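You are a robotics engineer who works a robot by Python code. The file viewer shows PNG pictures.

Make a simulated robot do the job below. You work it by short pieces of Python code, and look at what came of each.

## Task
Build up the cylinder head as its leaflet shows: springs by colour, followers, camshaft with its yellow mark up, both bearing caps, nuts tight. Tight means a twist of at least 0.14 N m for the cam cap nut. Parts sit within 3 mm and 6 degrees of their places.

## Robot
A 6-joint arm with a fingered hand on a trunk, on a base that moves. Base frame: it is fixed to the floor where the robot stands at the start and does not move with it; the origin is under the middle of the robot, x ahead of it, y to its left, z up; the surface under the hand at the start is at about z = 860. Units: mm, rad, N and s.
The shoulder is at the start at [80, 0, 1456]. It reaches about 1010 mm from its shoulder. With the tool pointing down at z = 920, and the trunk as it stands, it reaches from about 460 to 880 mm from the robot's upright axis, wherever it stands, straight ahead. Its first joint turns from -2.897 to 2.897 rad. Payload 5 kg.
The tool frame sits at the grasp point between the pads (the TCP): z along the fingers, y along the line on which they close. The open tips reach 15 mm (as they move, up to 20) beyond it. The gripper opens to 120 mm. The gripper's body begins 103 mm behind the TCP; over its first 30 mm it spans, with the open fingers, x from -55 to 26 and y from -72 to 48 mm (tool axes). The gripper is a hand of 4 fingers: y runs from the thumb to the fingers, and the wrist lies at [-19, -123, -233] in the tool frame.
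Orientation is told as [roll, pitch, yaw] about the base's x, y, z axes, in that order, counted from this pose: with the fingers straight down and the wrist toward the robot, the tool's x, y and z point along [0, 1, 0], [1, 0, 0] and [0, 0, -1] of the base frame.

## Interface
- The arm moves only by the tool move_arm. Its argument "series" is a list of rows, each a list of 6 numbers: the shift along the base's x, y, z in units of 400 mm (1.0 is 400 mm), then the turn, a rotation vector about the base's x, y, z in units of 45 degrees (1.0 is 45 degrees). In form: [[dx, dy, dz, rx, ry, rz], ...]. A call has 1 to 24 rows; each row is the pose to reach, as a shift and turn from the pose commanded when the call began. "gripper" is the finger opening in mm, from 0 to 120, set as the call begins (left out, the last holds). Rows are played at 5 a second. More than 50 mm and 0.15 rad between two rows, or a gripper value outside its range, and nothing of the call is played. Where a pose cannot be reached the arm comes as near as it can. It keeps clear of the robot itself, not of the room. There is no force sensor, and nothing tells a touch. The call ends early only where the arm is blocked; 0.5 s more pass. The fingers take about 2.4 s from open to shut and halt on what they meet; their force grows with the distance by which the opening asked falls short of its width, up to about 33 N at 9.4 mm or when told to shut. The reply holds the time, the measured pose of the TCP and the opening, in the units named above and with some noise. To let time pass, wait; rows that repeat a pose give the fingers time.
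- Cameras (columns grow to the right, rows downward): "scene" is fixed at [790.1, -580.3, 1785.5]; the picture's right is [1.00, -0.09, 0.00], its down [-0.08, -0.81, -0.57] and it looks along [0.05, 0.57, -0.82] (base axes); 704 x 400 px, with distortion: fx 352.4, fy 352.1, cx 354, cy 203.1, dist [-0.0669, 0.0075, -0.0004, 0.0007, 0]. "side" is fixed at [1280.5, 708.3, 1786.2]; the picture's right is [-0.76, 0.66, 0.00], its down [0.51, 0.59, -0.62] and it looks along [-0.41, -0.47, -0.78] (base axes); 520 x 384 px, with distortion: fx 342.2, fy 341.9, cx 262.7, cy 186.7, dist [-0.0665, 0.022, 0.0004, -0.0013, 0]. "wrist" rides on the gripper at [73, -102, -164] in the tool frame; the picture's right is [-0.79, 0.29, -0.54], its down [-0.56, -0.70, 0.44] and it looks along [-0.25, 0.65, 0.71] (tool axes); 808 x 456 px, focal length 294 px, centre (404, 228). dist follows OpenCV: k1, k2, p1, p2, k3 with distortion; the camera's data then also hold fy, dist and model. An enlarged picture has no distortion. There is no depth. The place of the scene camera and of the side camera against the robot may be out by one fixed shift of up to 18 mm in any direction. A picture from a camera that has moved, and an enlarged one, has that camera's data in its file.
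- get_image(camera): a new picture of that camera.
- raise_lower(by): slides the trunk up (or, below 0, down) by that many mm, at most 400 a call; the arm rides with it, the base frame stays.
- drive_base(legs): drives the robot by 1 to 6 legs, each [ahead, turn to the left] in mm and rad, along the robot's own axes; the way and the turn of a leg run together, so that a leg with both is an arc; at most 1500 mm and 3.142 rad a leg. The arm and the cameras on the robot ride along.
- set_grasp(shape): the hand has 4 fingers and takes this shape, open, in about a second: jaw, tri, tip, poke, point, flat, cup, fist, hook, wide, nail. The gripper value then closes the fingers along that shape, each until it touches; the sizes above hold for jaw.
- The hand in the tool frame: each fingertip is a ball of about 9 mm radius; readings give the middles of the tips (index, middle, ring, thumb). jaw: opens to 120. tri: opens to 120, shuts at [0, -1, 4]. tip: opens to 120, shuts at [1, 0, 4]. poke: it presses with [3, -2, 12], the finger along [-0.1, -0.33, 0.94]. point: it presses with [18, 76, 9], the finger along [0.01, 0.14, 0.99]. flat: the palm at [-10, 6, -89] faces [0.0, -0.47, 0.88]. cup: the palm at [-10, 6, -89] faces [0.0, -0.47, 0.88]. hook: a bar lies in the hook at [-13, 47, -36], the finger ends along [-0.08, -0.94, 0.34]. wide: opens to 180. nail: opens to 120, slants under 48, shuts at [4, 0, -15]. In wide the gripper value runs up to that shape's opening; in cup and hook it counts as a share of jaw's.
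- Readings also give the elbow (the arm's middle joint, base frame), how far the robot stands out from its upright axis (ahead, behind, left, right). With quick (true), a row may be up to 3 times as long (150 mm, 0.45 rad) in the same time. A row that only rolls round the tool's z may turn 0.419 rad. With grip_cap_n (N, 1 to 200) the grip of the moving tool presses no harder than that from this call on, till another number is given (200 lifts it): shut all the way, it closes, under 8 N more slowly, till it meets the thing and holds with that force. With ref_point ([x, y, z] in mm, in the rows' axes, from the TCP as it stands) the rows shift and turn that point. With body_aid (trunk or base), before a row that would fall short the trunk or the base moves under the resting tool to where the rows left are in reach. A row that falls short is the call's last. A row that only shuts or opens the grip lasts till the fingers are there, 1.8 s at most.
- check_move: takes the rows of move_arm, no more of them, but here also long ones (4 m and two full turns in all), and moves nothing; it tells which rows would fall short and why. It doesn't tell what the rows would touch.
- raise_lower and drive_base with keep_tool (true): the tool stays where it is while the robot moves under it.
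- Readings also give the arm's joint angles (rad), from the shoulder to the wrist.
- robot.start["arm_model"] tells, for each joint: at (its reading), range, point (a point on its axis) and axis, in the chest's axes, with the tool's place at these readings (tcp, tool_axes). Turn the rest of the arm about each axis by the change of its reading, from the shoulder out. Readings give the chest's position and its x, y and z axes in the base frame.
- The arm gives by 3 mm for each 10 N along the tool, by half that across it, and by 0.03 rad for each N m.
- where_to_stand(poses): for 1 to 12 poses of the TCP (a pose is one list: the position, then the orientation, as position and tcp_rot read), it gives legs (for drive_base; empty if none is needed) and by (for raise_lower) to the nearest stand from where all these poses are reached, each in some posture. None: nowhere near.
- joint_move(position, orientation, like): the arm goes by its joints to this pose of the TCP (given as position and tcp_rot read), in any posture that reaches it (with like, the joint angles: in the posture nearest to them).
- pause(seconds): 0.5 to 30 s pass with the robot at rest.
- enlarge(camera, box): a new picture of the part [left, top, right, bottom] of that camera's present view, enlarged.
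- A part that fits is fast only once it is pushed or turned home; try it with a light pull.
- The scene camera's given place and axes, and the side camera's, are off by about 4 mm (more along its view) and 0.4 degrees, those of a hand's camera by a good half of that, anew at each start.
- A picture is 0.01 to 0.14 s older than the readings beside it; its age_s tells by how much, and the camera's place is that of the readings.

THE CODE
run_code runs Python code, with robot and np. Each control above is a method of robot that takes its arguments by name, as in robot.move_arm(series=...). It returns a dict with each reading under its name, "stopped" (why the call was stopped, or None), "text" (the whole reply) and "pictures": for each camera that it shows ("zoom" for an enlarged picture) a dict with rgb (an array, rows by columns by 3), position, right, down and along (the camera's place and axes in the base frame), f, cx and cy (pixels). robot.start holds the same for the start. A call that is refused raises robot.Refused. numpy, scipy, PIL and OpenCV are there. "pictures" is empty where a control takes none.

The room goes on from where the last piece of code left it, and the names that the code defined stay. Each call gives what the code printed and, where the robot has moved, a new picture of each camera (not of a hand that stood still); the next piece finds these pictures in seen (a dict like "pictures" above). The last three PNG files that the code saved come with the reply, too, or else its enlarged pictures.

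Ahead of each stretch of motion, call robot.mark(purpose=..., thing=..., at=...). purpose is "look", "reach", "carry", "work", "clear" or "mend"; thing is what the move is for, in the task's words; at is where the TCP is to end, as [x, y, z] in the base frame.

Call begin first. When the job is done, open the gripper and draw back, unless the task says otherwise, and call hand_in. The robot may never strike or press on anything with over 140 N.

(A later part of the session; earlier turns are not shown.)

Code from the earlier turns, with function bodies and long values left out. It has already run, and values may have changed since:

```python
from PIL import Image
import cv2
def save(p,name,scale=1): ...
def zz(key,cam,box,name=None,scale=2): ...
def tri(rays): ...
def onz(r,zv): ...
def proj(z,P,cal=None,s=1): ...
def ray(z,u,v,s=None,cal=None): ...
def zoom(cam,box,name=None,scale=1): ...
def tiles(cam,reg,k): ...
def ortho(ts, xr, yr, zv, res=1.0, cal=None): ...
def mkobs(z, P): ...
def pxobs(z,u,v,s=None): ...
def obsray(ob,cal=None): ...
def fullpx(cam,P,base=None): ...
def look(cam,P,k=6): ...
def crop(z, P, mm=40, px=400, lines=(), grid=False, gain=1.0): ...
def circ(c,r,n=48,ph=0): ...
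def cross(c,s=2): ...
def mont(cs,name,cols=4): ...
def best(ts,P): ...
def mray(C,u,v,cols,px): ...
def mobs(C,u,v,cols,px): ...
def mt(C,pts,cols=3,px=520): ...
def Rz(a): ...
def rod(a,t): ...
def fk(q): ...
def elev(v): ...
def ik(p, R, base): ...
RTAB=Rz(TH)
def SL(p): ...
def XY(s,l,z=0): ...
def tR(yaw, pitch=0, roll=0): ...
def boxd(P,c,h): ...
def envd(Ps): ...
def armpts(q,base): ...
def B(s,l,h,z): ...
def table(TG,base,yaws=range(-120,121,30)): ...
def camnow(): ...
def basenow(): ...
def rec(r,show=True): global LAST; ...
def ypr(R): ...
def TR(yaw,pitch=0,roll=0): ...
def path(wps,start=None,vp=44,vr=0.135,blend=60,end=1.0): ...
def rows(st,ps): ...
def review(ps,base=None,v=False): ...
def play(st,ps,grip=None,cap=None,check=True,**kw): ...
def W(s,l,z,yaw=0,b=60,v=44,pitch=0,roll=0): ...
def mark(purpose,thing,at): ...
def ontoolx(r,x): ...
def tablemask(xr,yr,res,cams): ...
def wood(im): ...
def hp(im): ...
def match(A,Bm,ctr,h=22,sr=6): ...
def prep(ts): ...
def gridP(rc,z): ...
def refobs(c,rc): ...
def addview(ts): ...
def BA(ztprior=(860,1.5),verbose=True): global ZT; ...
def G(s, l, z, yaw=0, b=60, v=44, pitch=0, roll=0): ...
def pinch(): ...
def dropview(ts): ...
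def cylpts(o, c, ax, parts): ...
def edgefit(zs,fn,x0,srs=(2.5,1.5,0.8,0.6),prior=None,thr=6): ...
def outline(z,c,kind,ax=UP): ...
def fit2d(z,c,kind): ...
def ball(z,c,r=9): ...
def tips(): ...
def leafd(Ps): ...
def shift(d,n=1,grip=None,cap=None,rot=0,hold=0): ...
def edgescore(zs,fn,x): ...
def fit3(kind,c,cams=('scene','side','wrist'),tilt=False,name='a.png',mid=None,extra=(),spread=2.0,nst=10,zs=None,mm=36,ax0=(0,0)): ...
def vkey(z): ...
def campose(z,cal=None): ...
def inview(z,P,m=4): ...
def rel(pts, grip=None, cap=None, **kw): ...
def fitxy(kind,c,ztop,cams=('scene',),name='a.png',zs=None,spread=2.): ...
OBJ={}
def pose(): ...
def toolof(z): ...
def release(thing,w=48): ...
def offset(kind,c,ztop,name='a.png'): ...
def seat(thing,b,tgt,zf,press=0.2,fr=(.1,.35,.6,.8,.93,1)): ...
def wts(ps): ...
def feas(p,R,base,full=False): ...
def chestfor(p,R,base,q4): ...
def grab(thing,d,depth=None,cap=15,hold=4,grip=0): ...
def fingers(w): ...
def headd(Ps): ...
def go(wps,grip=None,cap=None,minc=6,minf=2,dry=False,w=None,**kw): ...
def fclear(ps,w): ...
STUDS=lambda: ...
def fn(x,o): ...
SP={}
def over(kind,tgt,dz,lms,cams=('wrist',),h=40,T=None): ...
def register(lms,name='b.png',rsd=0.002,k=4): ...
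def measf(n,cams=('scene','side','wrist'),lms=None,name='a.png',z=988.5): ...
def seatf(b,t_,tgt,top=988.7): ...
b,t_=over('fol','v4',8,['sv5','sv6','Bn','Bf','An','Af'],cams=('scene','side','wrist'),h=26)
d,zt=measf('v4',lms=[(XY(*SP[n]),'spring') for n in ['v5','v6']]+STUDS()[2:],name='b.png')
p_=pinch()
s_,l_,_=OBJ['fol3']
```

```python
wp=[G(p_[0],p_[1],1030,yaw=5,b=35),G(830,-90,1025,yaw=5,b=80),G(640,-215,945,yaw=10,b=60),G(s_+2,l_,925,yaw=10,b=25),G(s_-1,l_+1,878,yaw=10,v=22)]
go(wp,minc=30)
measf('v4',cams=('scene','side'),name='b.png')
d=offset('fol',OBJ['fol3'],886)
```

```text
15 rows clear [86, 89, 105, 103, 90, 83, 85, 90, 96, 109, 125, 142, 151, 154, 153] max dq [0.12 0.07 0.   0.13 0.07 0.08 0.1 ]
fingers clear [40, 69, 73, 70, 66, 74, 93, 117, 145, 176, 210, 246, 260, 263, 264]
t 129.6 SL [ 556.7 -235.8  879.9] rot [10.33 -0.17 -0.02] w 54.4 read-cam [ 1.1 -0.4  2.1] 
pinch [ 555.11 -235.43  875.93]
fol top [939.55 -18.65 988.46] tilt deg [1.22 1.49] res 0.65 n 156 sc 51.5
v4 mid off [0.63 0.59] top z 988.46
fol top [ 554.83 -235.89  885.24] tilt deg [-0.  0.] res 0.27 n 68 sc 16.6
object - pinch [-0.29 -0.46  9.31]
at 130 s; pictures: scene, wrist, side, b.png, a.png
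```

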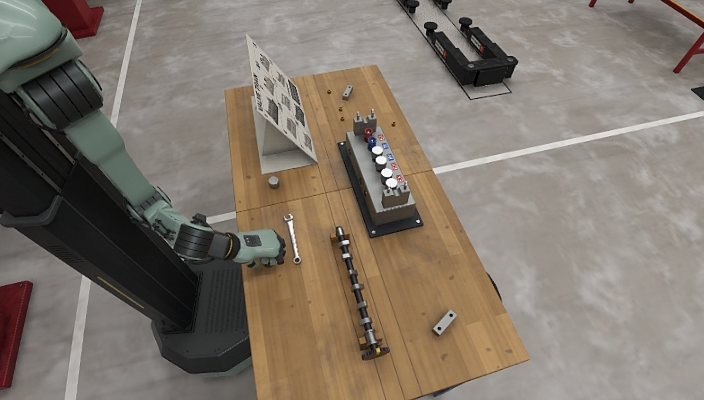

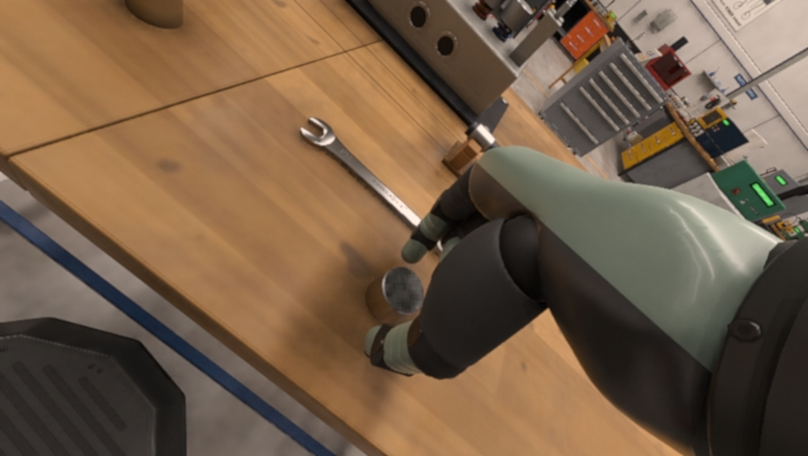

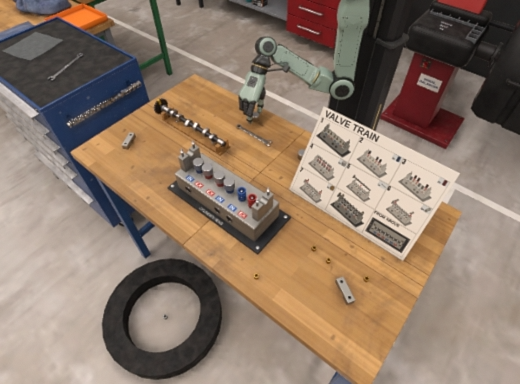

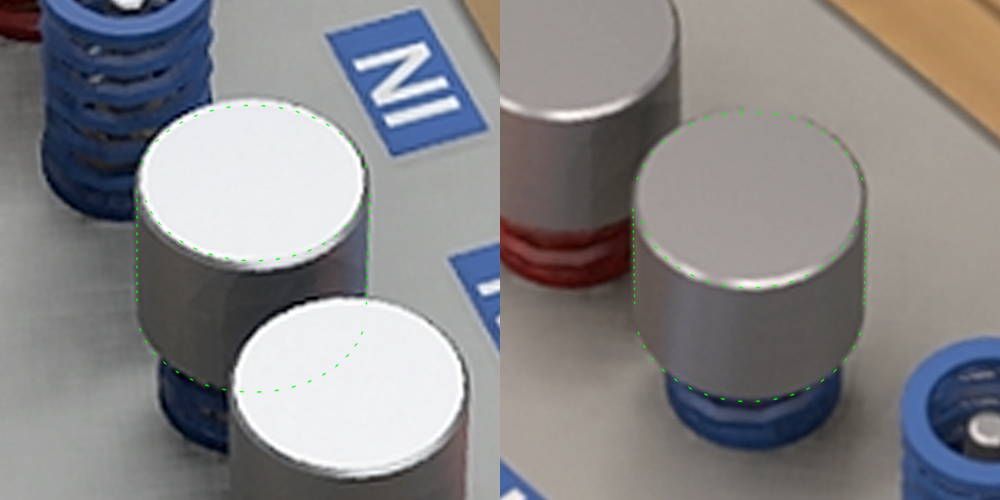

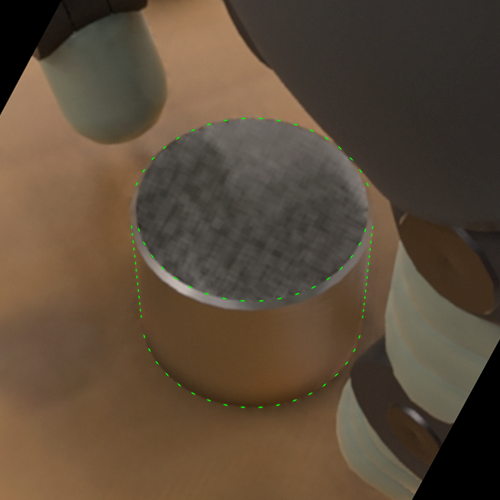

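```python
grab('follower',d,depth=8.5)
s_,l_,_=SP['v5']; p_=pinch()
mark('carry','follower',XY(s_,l_,985))
go([G(p_[0],p_[1],925,yaw=10,b=25),G(640,-205,950,yaw=10,b=60),G(830,-50,1035,yaw=12,b=80),G(s_-2,l_,1038,yaw=12,b=25),G(s_-1.5,l_+1,1008,yaw=12,v=15)],minc=25)
b,t_=over('fol','v5',8,['sv6','Bn','Bf','An','Af'],cams=('scene','side','wrist'),h=26)
```

```text
t 132.0 SL [ 556.3 -237.8  881.6] rot [10.26 -0.15 -0.13] w 27.8 read-cam [0.5 2.6 0.2] 
pinch [ 554.76 -237.49  877.63] [1.6, 20.2, 5.3] [0.1, -25.0, 3.1]
16 rows clear [154, 149, 133, 117, 103, 94, 90, 83, 84, 93, 105, 87, 71, 64, 62, 62] max dq [0.13 0.07 0.   0.11 0.06 0.08 0.11]
fingers clear [271, 267, 233, 199, 171, 148, 126, 105, 89, 80, 79, 82, 73, 60, 55, 53]
t 135.6 SL [ 940.2   34.6 1013.1] rot [12.1   0.02  0.  ] w 28.1 read-cam [ 0.2 -1.9 -0.8] 
pinch [ 938.63   34.85 1009.05]
view fix SL [ 0.47 -1.84 -0.84] deg [-0.06 -0.02  0.04] res [0.14 0.1  0.05]
fol top [ 938.93   33.72 1016.57] tilt deg [-0.08 -0.57] res 0.76 n 183 sc 59.1
bottom [938.97  33.98 990.57] target [938.34  30.62 985.  ] top-pinch [-0.25  0.82  8.27]
at 136 s; pictures: scene, wrist, side, b.png, a.png
```

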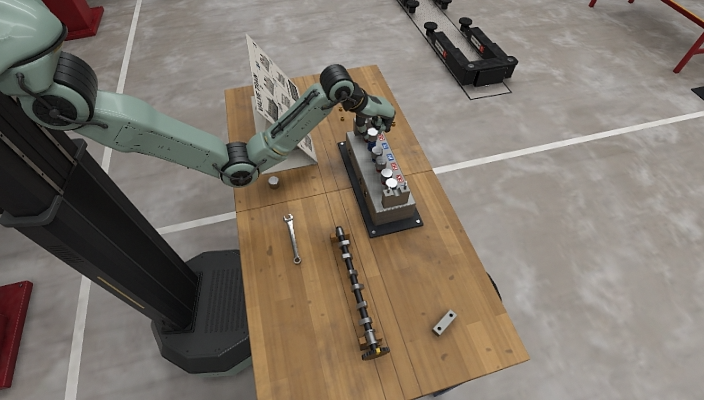

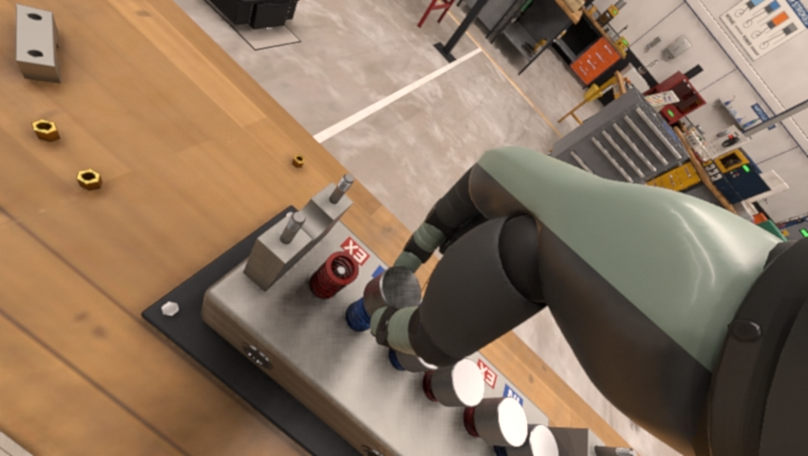

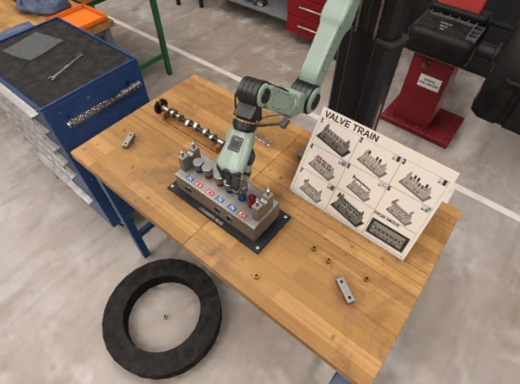

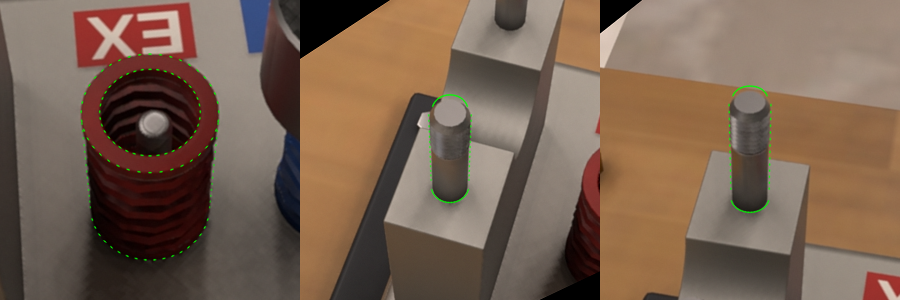

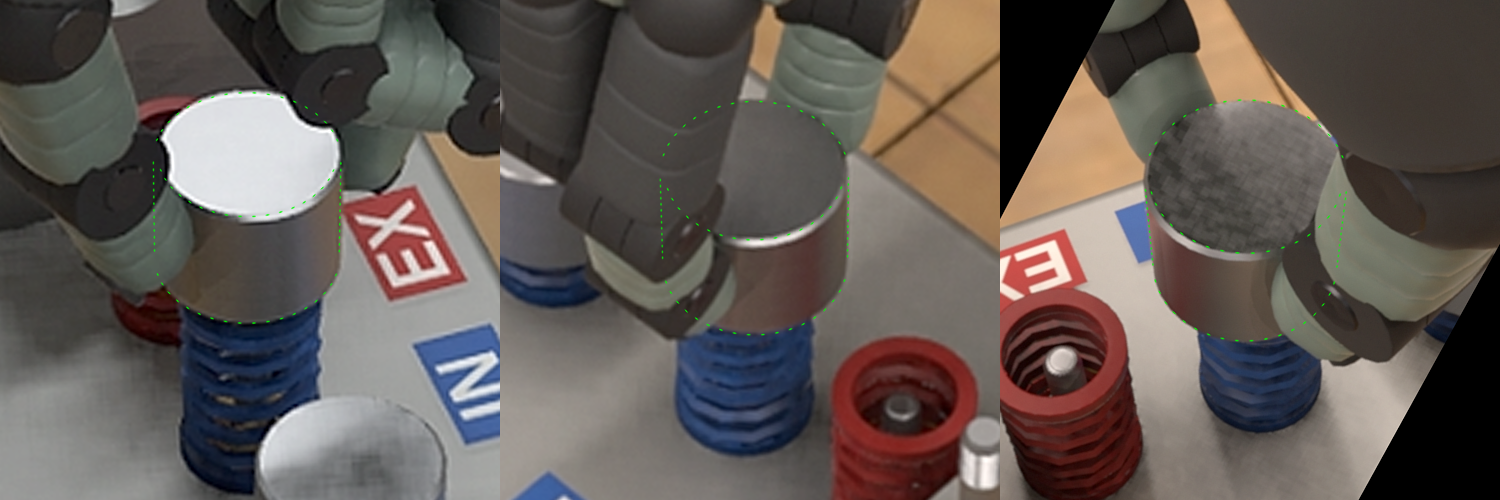

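```python
seatf(b,t_,'v5')
d,zt=measf('v5',lms=[(XY(*SP[n]),'spring') for n in ['v6']]+STUDS()[2:],name='b.png')
assert np.hypot(*d)<1.6 and zt<990.5
release('follower',54); p_=pinch(); s_,l_,_=OBJ['fol6']
wp=[G(p_[0],p_[1],1025,yaw=12,b=30),G(830,-15,1020,yaw=25,b=80),G(680,5,945,yaw=40,b=50),G(s_+2,l_-2,925,yaw=40,b=25),G(s_-1,l_,878,yaw=40,v=22)]
mark('reach','follower',XY(s_,l_,882))
go(wp,minc=14,minf=10)
measf('v5',cams=('scene','side'),name='b.png')
d=offset('fol',OBJ['fol6'],886)
```

```text
t 137.0 SL [938.8  30.5 985.6] rot [12.1  -0.02 -0.06] w 28.1 read-cam [ 2.3 -1.3 -0.1] 
pinch [937.17  30.72 981.61] [1.6, 20.2, 5.3] [0.8, -25.4, 3.3]
view fix SL [ 1.63 -1.18  1.07] deg [ 0.06  0.08 -0.05] res [0.21 0.18 0.02]
fol top [939.21  30.57 989.71] tilt deg [0.74 0.06] res 0.74 n 174 sc 52.9
v5 mid off [ 0.24 -0.06] top z 989.71
t 138.5 SL [938.6  30.3 986.2] rot [12.09 -0.06 -0.06] w 54.1 read-cam [ 2.3 -1.3 -0.2] 
pinch [937.03  30.57 982.17] [0.7, 35.4, 4.6] [0.0, -37.6, 3.1]
13 rows clear [62, 66, 84, 99, 86, 72, 70, 60, 36, 29, 26, 24, 24] max dq [0.05 0.11 0.   0.13 0.08 0.08 0.09]
fingers clear [40, 57, 68, 63, 63, 72, 70, 46, 24, 29, 26, 19, 11]
t 141.6 SL [610.6  35.3 880.8] rot [39.78  0.04  0.14] w 53.8 read-cam [ 2.  -0.4  0.9] 
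pinch [609.04  34.77 876.76]
fol top [939.55  30.7  988.6 ] tilt deg [1.01 0.94] res 0.72 n 158 sc 52.6
v5 mid off [ 0.52 -0.13] top z 988.60
fol top [610.03  35.48 886.05] tilt deg [-0. -0.] res 0.23 n 75 sc 16.8
object - pinch [1.   0.71 9.28]
at 142 s; pictures: scene, wrist, side, b.png, a.png
```

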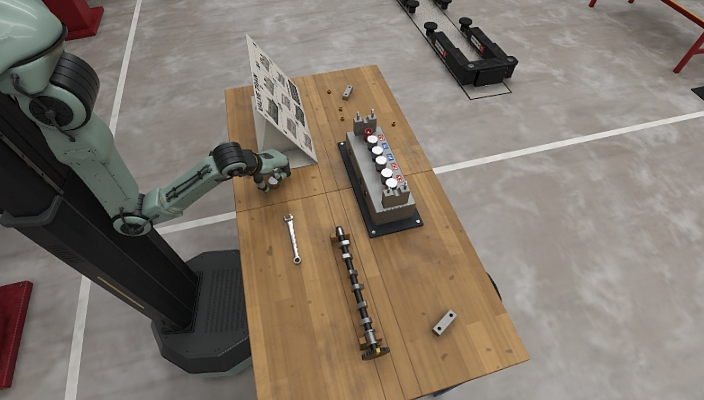

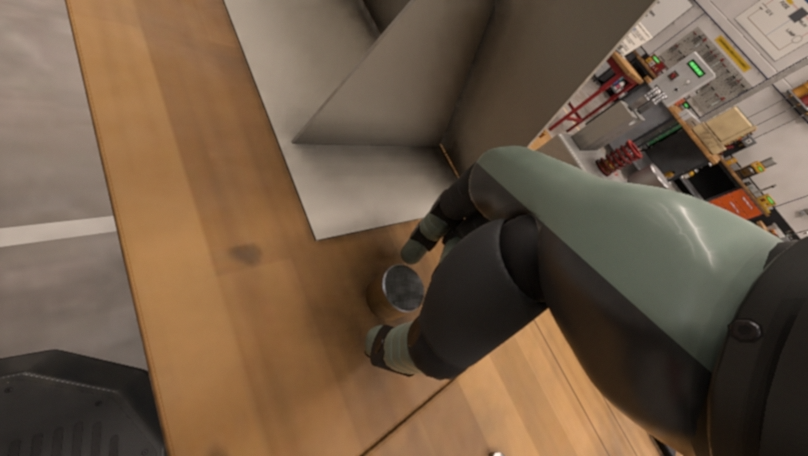

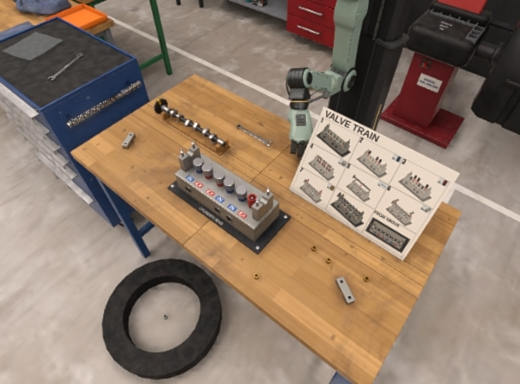

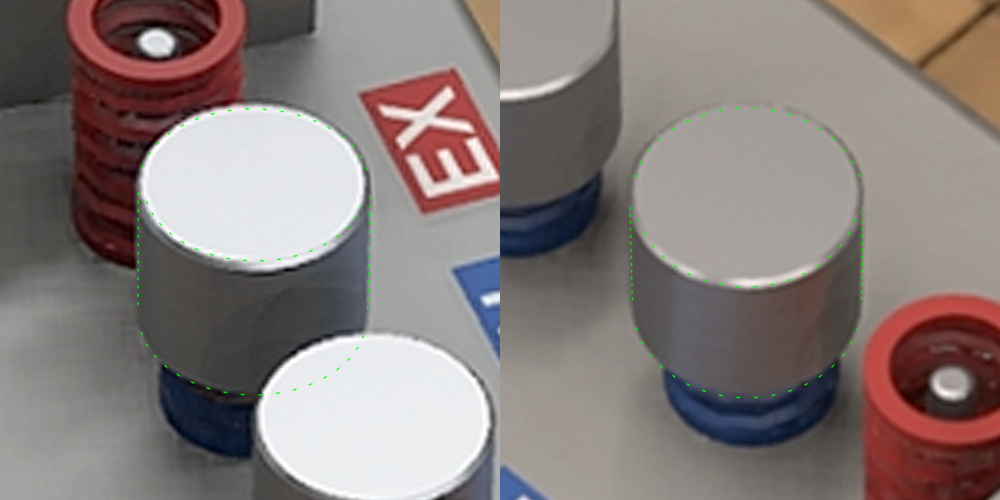

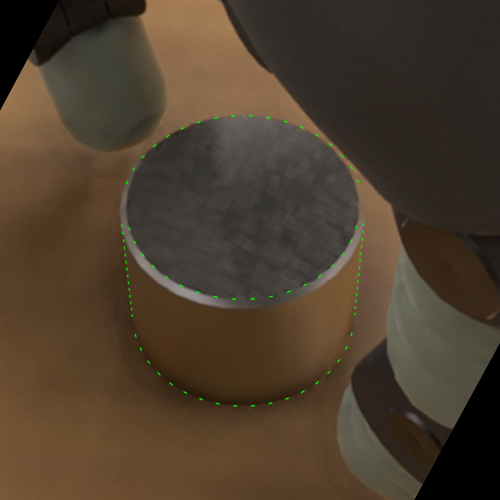

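```python
grab('follower',d,depth=8.5)
s_,l_,_=SP['v6']; p_=pinch()
mark('carry','follower',XY(s_,l_,985))
go([G(p_[0]+2,p_[1]-3,925,yaw=40,b=25),G(680,5,950,yaw=40,b=50),G(830,5,1030,yaw=25,b=70),G(s_-2,l_-4,1040,yaw=10,b=25),G(s_-1.5,l_,1008,yaw=10,v=15)],minc=14,minf=8)
b,t_=over('fol','v6',8,['Bn','Bf'],cams=('scene','side','wrist'),h=26)
```

```text
t 143.0 SL [612.4  36.7 881.1] rot [39.82  0.13 -0.  ] w 26.9 read-cam [ 2.6 -1.   1.5] 
pinch [610.83  36.16 877.07] [1.1, 23.8, 4.8] [0.2, -25.6, 4.6]
13 rows clear [23, 28, 33, 55, 66, 65, 80, 83, 63, 44, 35, 33, 32] max dq [0.06 0.12 0.   0.11 0.09 0.11 0.09]
fingers clear [23, 28, 28, 44, 66, 65, 79, 69, 49, 37, 26, 19, 15]
t 146.1 SL [ 939.1   68.  1013.1] rot [10.2   0.36  0.  ] w 28.4 read-cam [ 2.   0.5 -0.6] 
pinch [ 937.52   68.33 1009.07]
view fix SL [ 2.19 -1.12  0.93] deg [-0.   -0.01 -0.  ] res [0.04 0.03]
fol top [ 941.21   68.57 1018.31] tilt deg [ 1.11 -0.14] res 0.42 n 178 sc 59.4
bottom [940.71  68.63 992.32] target [938.76  71.22 985.  ] top-pinch [1.46 1.37 8.29]
at 146 s; pictures: scene, wrist, side, b.png, a.png
```

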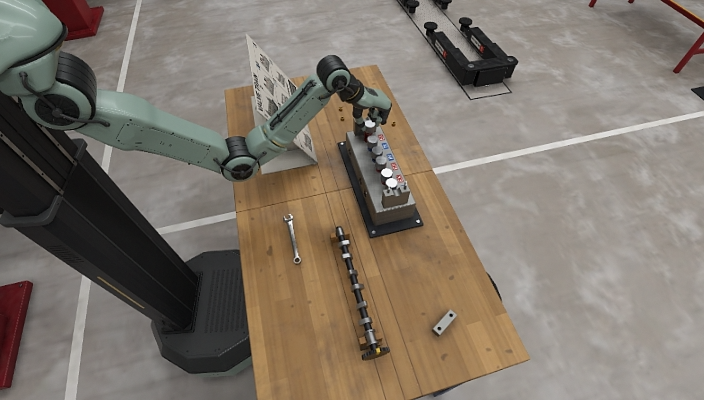

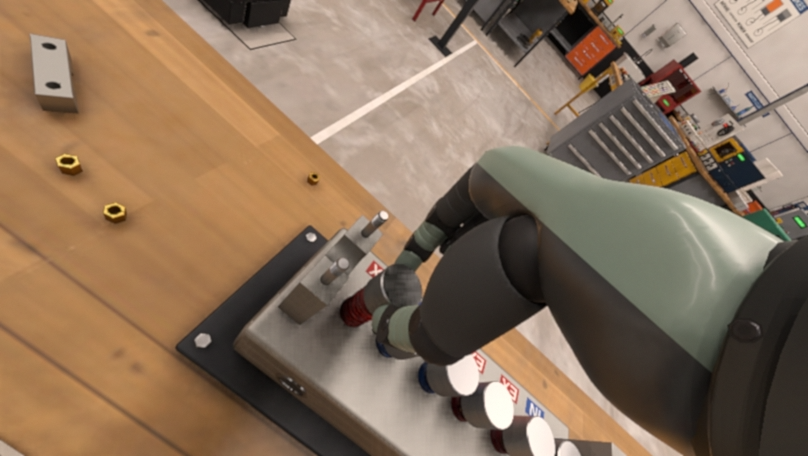

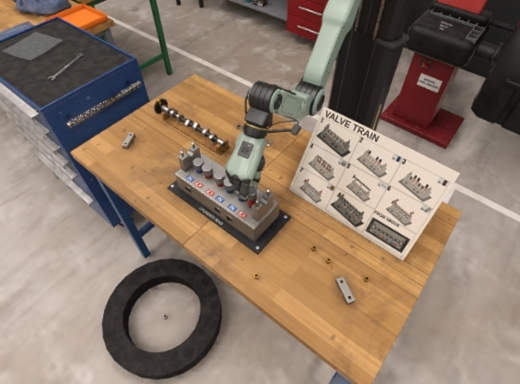

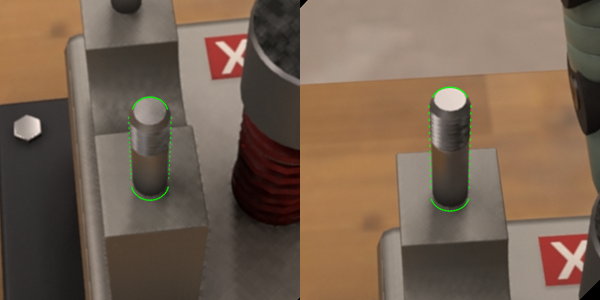

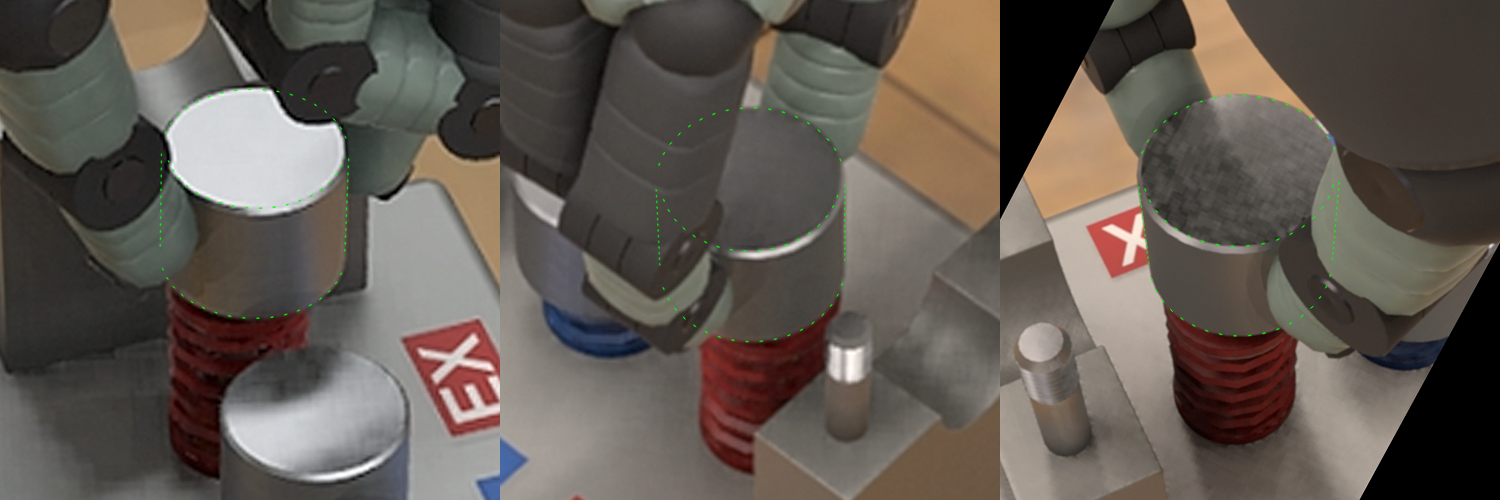

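```python
seatf(b,t_,'v6')
d,zt=measf('v6',lms=STUDS()[2:],name='b.png')
def orthoSL(ts,sr,lr,zv,res):
    ss=np.arange(sr[1],sr[0],-res); ls=np.arange(lr[1],lr[0],-res); Lg,Sg=np.meshgrid(ls-res/2,ss-res/2); P=np.stack([Sg,Lg,np.full_like(Sg,zv)],-1)@RTAB.T
    out=np.zeros(P.shape[:2]+(3,),np.uint8); bst=np.zeros(P.shape[:2])
    for z in ts:
        uv=proj(z,P); H,W_=z['rgb'].shape[:2]; m=np.minimum(np.minimum(uv[...,0],W_-uv[...,0]),np.minimum(uv[...,1],H-uv[...,1])); sel=m>np.maximum(bst,1)
        im=cv2.remap(np.ascontiguousarray(z['rgb']).astype(np.uint8),(uv[...,0]-.5).astype(np.float32),(uv[...,1]-.5).astype(np.float32),cv2.INTER_CUBIC); out[sel]=im[sel]; bst[sel]=m[sel]
    out=np.ascontiguousarray((255*(out/255.)**(1/1.3)).astype(np.uint8))
    for l in range(int(np.ceil(lr[0]/10))*10,int(lr[1]),10):
        x=int(round((lr[1]-l)/res)); cv2.line(out,(x,0),(x,14 if l%50==0 else 7),(255,255,255),1)
        if l%50==0: cv2.putText(out,str(l),(x-20,28),0,0.45,(255,255,255),1)
    return out
CS=[look('scene',XY(771,l,903)) for l in (-230,-310,-390,-470,-550)]; CD=[look('side',XY(771,l,903)) for l in (-230,-310,-390,-470,-550)]
Image.fromarray(np.vstack([orthoSL(T,(720,825),(-590,-190),903,0.25) for T in (CS,CD)])).save('a.png')
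```

```text
t 147.6 SL [938.2  70.4 983.3] rot [10.16  0.25  0.05] w 28.4 read-cam [ 0.5 -0.7  1. ] 
pinch [936.57  70.71 979.31] [2.4, 21.4, 4.7] [1.7, -23.2, 2.4]
view fix SL [ 1.32 -1.07  1.64] deg [-0.   -0.03  0.02] res [0.06 0.06]
fol top [939.34  71.21 989.56] tilt deg [ 0.87 -0.05] res 0.52 n 156 sc 48.0
v6 mid off [0.68 0.8 ] top z 989.56
at 148 s; pictures: scene, wrist, side, b.png, a.png
```

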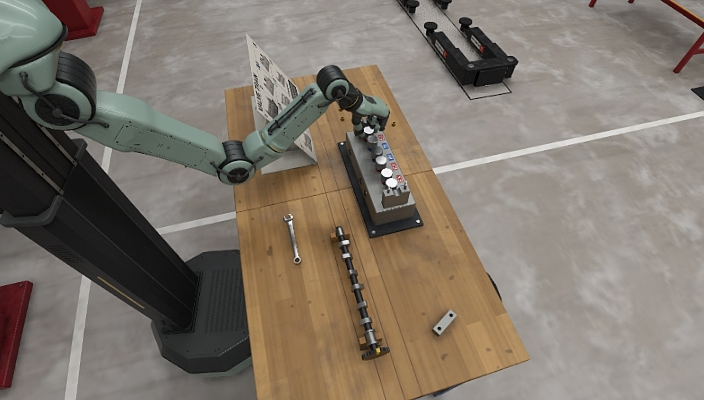

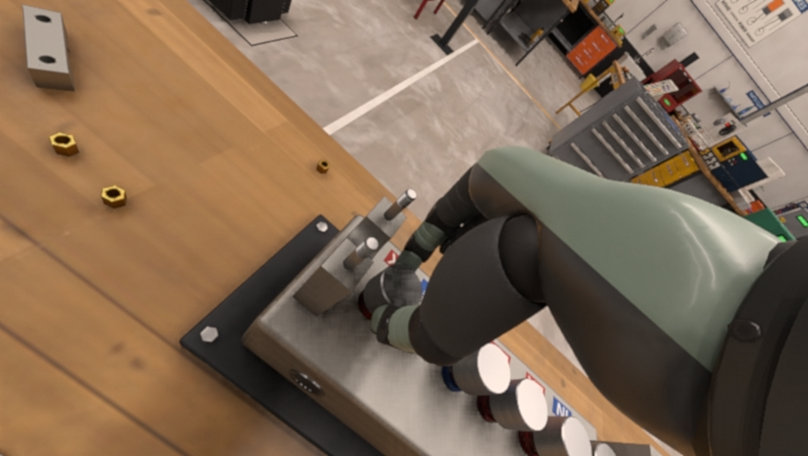

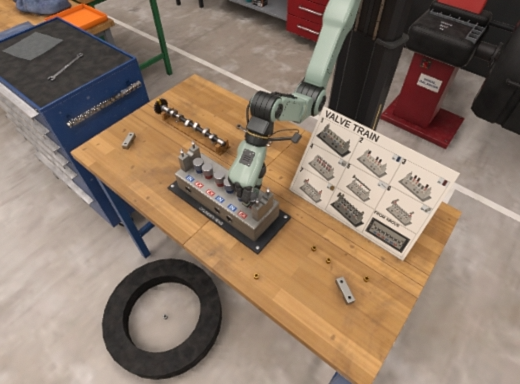

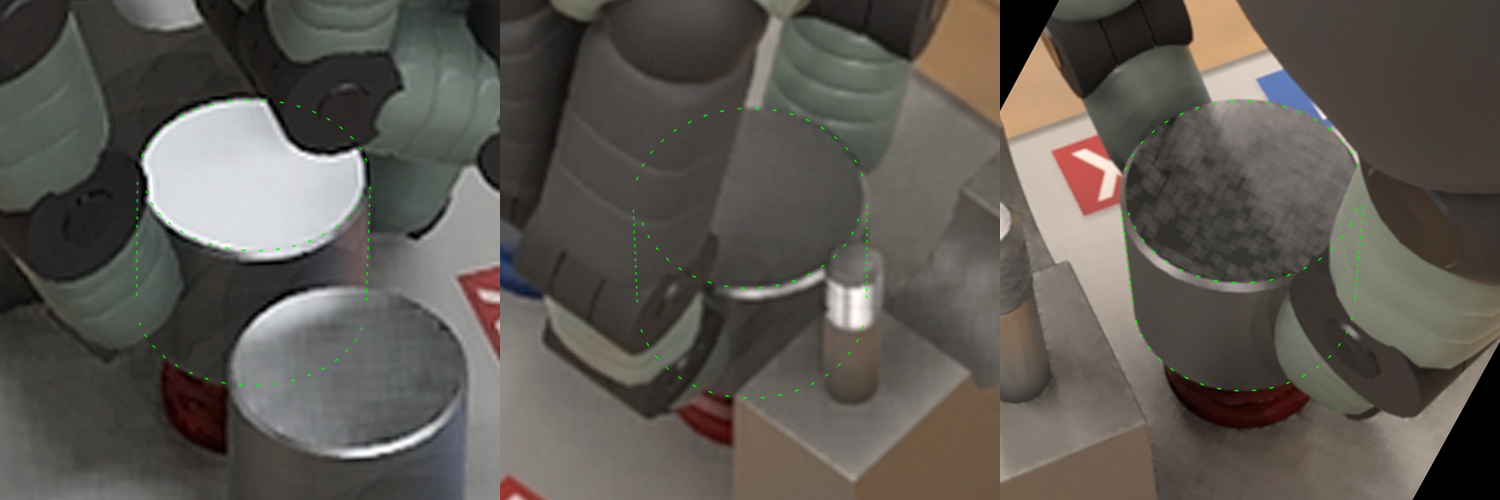

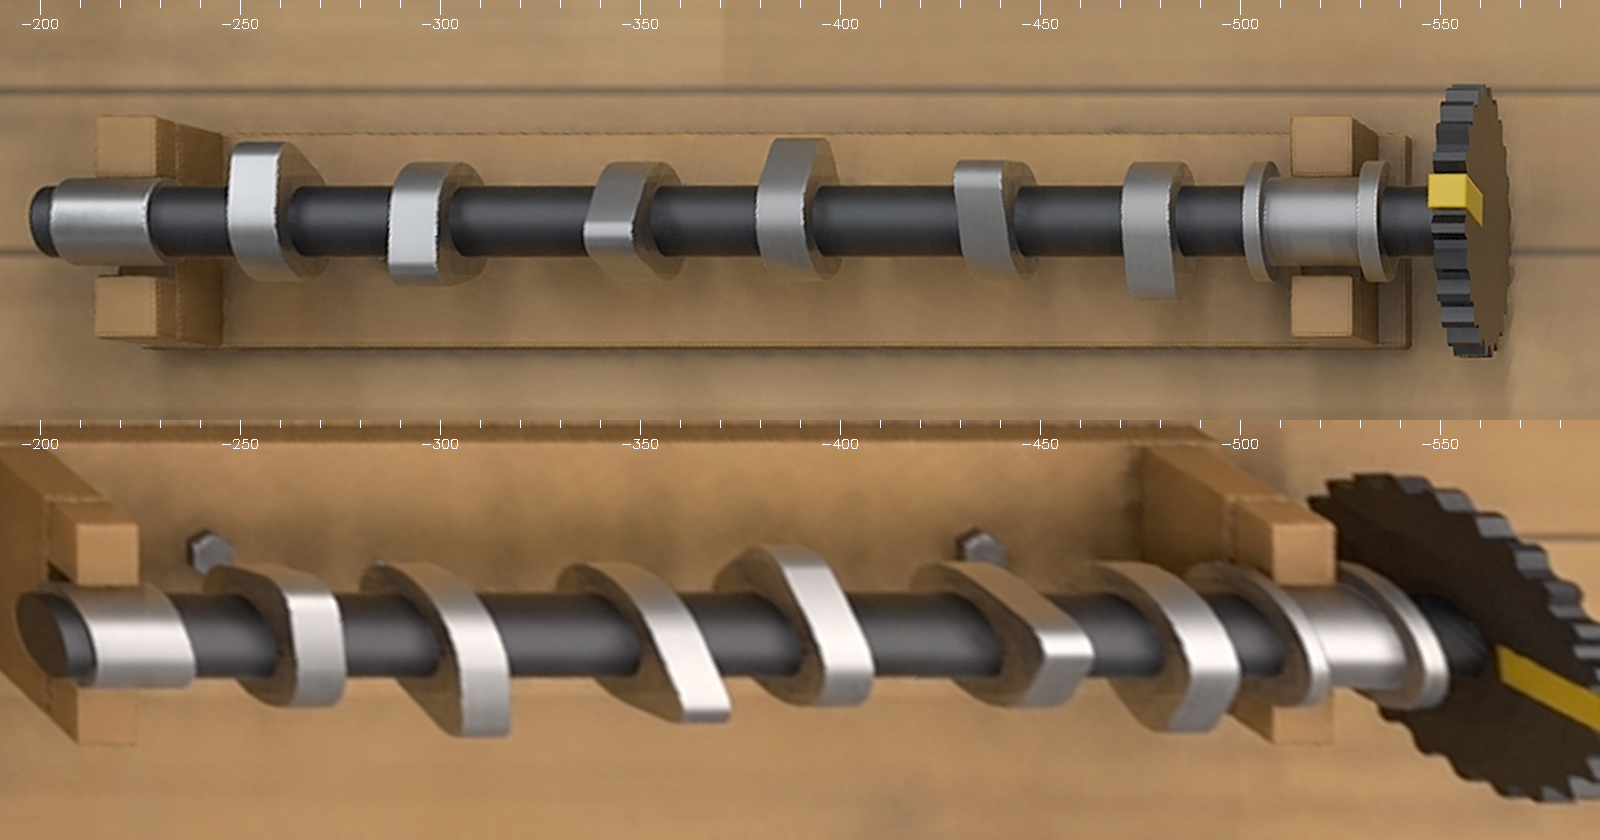

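```python
LOB=[40,80,130,170,220,260]
def camframe(x):   # x: s,l,z of journal A's middle, yaw, pitch (rad), roll of the mark toward +s
    R=RTAB@Rz(x[3])@rod([1,0,0],x[4])@rod([0,1,0],x[5]); return XY(*x[:3]),R
def campts(x,o,parts):
    c,R=camframe(x); return cylpts(o,c,R[:,1],parts)
SHAFT=[('s',9,a,b_) for a,b_ in [(22,30),(52,68),(92,118),(142,158),(182,208),(232,248),(272,283)]]+[('s',11,-6,6),('s',11,292,308)]
def multi(zs):   # one big virtual picture from tiles of one fixed camera
    z0=zs[0]; f=z0['f']; x0=min(-z['cx']*f/z['f'] for z in zs); y0=min(-z['cy']*f/z['f'] for z in zs)
    x1=max((z['rgb'].shape[1]-z['cx'])*f/z['f'] for z in zs); y1=max((z['rgb'].shape[0]-z['cy'])*f/z['f'] for z in zs)
    Wd,Hd=int(x1-x0),int(y1-y0); out=np.zeros((Hd,Wd,3),np.uint8); bst=np.zeros((Hd,Wd)); U,V=np.meshgrid(np.arange(Wd)+.5+x0,np.arange(Hd)+.5+y0)
    for z in zs:
        u=U/f*z['f']+z['cx']; v=V/f*z['f']+z['cy']; H,W_=z['rgb'].shape[:2]; m=np.minimum(np.minimum(u,W_-u),np.minimum(v,H-v)); sel=m>np.maximum(bst,.5)
        im=cv2.remap(np.ascontiguousarray(z['rgb']).astype(np.uint8),(u-.5).astype(np.float32),(v-.5).astype(np.float32),cv2.INTER_CUBIC); out[sel]=im[sel]; bst[sel]=m[sel]
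    z={k:v for k,v in z0.items() if k!='_g'}; z.update(rgb=out,cx=-x0,cy=-y0); return z
MS,MD=multi(CS),multi(CD)
x,e,n=edgefit([MS,MD],lambda x,o:campts([x[0],-520.5,x[1],x[2],x[3],0],o,SHAFT),[770.3,903,0,0]); print(x,e,n)
XC=np.array([x[0],-520.5,x[1],x[2],x[3],np.radians(4)])
def ring(x,u,r):
    c,R=camframe(x); t=np.linspace(0,2*np.pi,61); return c+np.stack([r*np.cos(t),u+0*t,r*np.sin(t)],-1)@R.T
def markbox(x,u0=-42.5,u1=-33,hw=4,r0=12,r1=34):
    c,R=camframe(x); B_=lambda pts:c+np.array(pts,float)@R.T
    return [B_([(-hw,u0,r1),(hw,u0,r1),(hw,u1,r1),(-hw,u1,r1),(-hw,u0,r1)]),B_([(-hw,u0,r1),(-hw,u0,r0),(hw,u0,r0),(hw,u0,r1)]),B_([(-hw,u1,r1),(-hw,u1,r0),(hw,u1,r0),(hw,u1,r1)])]
cA=XY(770.5,-535,910)
C3=[crop(z,cA,42,760,[ring(XC,u,15) for u in (-17,-12,12,17)]+markbox(XC),gain=1.3) for z in (MS,MD)]; mont(C3,'a.png')
mont([crop(z,cA,42,760,gain=1.3) for z in (MS,MD)],'b.png')
```

```text
[769.99461934 901.07378643   0.00051225   0.001215  ] 0.8196910388604318 483
at 148 s; pictures: a.png, b.png
```

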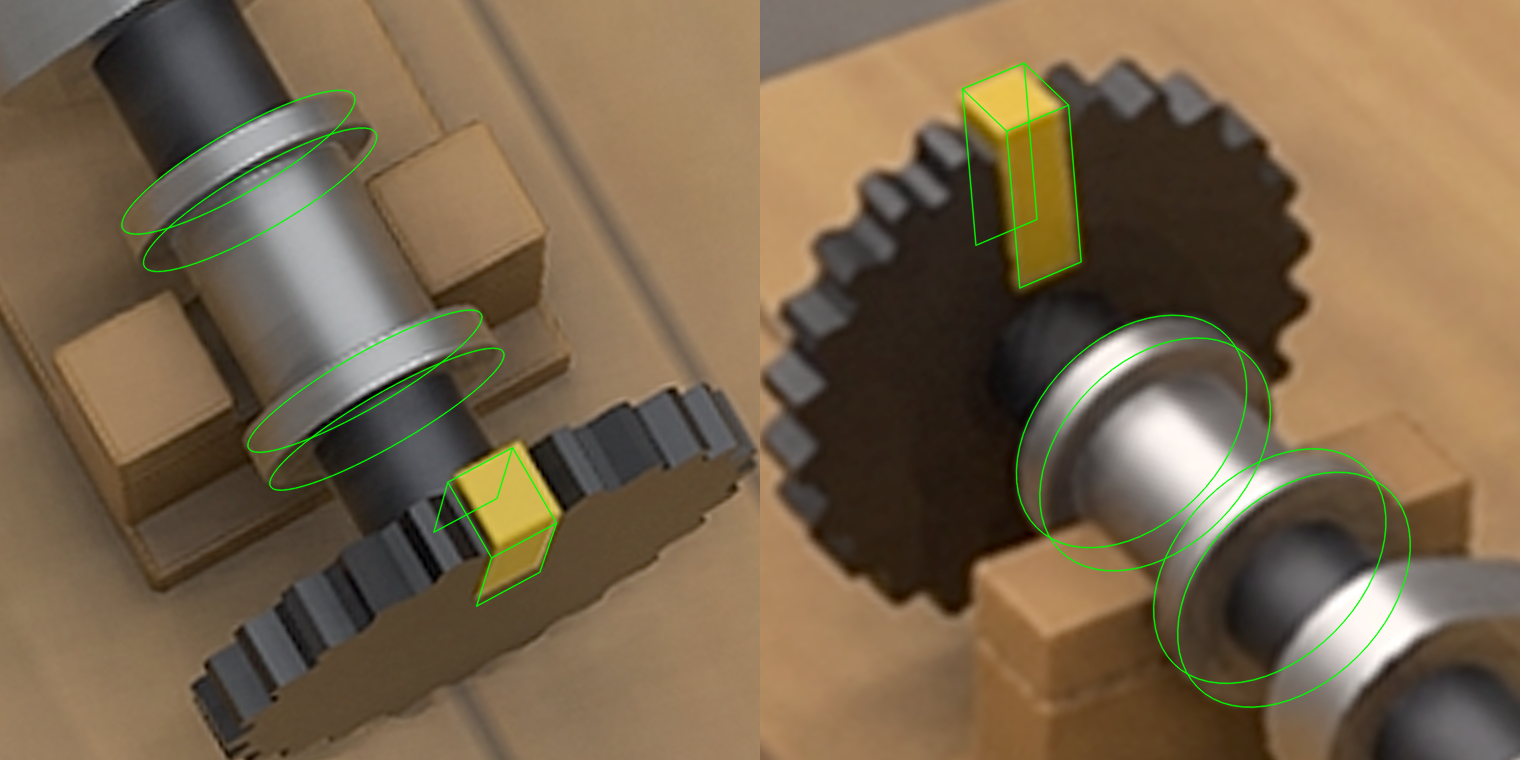

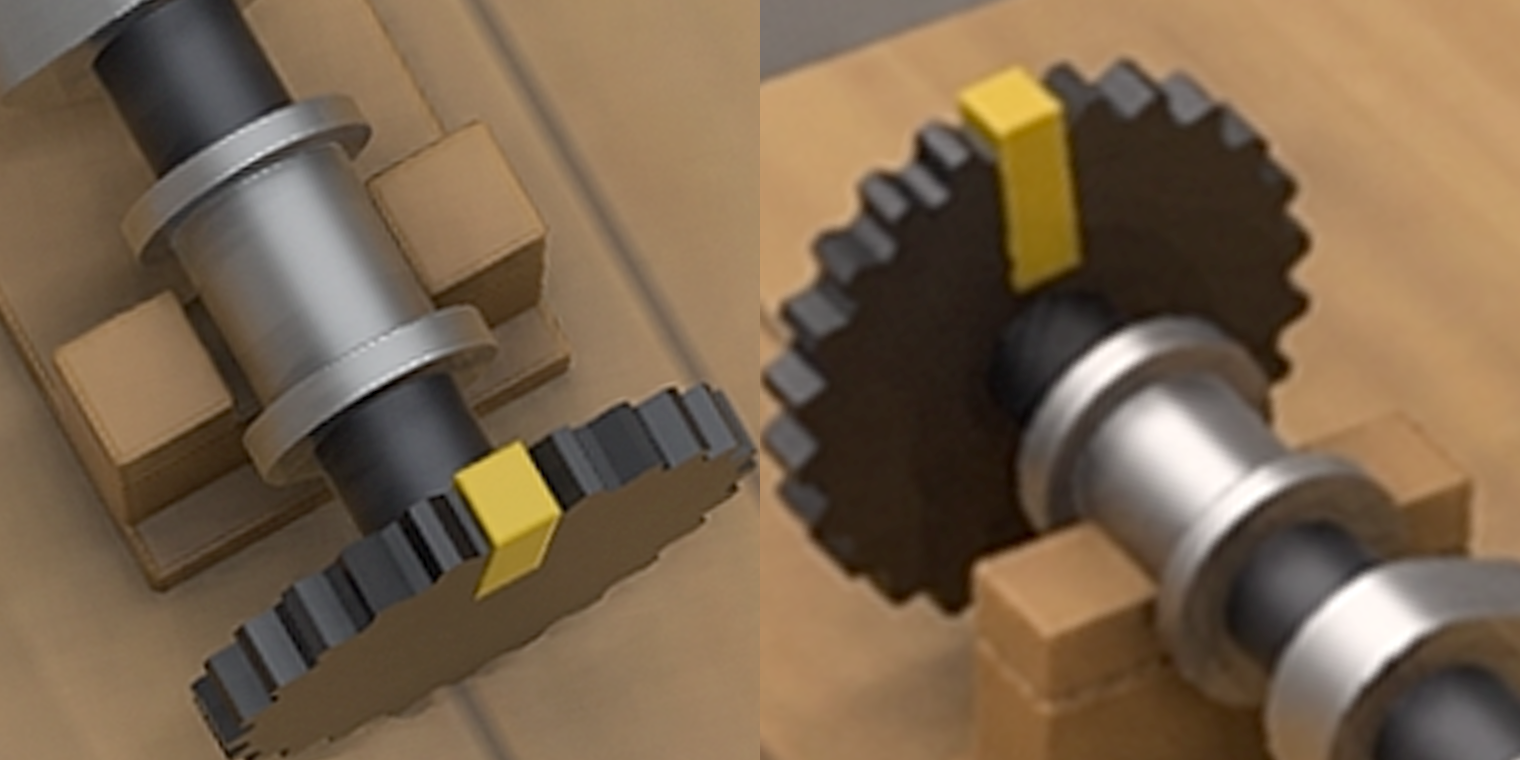

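```python
def seg(a,b_,n=8):
    a=np.array(a,float); b_=np.array(b_,float); t=np.linspace(.15,.85,n)[:,None]; return a+(b_-a)*t,np.tile((b_-a)/np.linalg.norm(b_-a),(n,1))
def cammodel(x,o,mark_=True):
    c,R=camframe(x); P,T=cylpts(o,c,R[:,1],SHAFT); Ps=[P];Ts=[T]; ol=R.T@(o-c); sg=np.sign(ol[1])
    for u in (-14.5,14.5):
        for P,T in (cylpts(o,c,R[:,1],[('c',14.7,u-sg*2.3,'near')]),cylpts(o,c,R[:,1],[('c',14.7,u+sg*2.3,'near')])): Ps.append(P);Ts.append(T)
    if mark_:
        u0,u1,hw,r0,r1=-42.4,-32.8,4,12,34; uf=u1 if ol[1]>u1 else u0
        for a,b_ in [((-hw,u0,r1),(hw,u0,r1)),((hw,u0,r1),(hw,u1,r1)),((hw,u1,r1),(-hw,u1,r1)),((-hw,u1,r1),(-hw,u0,r1)),((-hw,uf,r1-3),(-hw,uf,r0+2)),((hw,uf,r1-3),(hw,uf,r0+2))]:
            P,T=seg(a,b_,10); Ps.append(c+P@R.T); Ts.append(T@R.T)
    return np.vstack(Ps),np.vstack(Ts)
def fitcam(zs,x0,nst=6,spread=1.5,name=None):
    rs=np.random.RandomState(1); cand=[]
    for i in range(nst):
        xi=np.array(x0)+(rs.randn(6)*[spread,spread,spread,.004,.004,.03] if i else 0)
        x,e,n=edgefit(zs,cammodel,xi,prior=[5,5,5,.03,.03,.15]); cand.append((edgescore(zs,cammodel,x),e,tuple(x)))
    sc,e,x=max(cand); x=np.array(x); c,R=camframe(x)
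    print('A',np.round(x[:3],2),'B',np.round(SL(c+300*R[:,1]),2),'yaw,pitch,mark deg',np.round(np.degrees(x[3:]),2),'res %.2f sc %.1f'%(e,sc))
    if name:
        cs=[]
        for z in zs:
            P,T=cammodel(x,campose(z)[0]); ls=[np.array([p-t*.3,p+t*.3]) for p,t in zip(P,T)]
            for u in (-12,285): cs.append(crop(z,c+u*R[:,1]+[0,0,5],42,400,ls,gain=1.3))
        mont(cs,name,4)
    return x
XC=fitcam([MS,MD],XC,name='b.png')
release('follower',50); p_=pinch()
mark('reach','camshaft',XY(770,-416,903))
go([G(p_[0],p_[1]-2,1028,yaw=10,b=30),G(860,-70,1045,yaw=5,b=100),G(776,-416,975,pitch=4)],minc=25,minf=4)
r=rec(robot.set_grasp(shape='tri')); print(r['fingertips'])
measf('v6',cams=('scene','side'),name='a.png')
```

```text
A [ 770.01 -519.98  901.22] B [ 769.85 -219.98  901.27] yaw,pitch,mark deg [0.03 0.01 5.79] res 0.73 sc 52.8
t 149.3 SL [938.1  70.3 983. ] rot [10.15  0.27  0.06] w 50.0 read-cam [ 0.6 -0.7  1.1] 
pinch [936.47  70.6  979.06] [0.4, 34.5, 4.6] [-0.2, -35.4, 3.9]
15 rows clear [33, 38, 59, 83, 108, 109, 106, 105, 105, 106, 109, 114, 121, 127, 130] max dq [0.09 0.04 0.   0.1  0.04 0.07 0.06]
fingers clear [11, 25, 62, 82, 84, 68, 44, 29, 31, 55, 90, 127, 166, 195, 208]
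t 152.9 SL [ 779.1 -417.1  980.1] rot [-0.07  3.65  0.09] w 50.0 read-cam [ 0.5 -0.1  0.7] 
pinch [ 777.31 -416.49  976.2 ]
t 153.8 SL [ 779.1 -417.3  980. ] rot [-0.08  3.66  0.07] w 114.9 read-cam [0.4 0.  0.6] 
[[10.3, 68.6, 3.5], [-12.1, 62.5, 5.5], [-32.7, -7.5, -64.3], [0.1, -69.5, 2.6]]
fol top [939.39  71.29 988.63] tilt deg [ 1.22 -0.38] res 0.97 n 144 sc 45.7
v6 mid off [0.64 0.95] top z 988.63
at 154 s; pictures: scene, wrist, side, b.png, a.png
```

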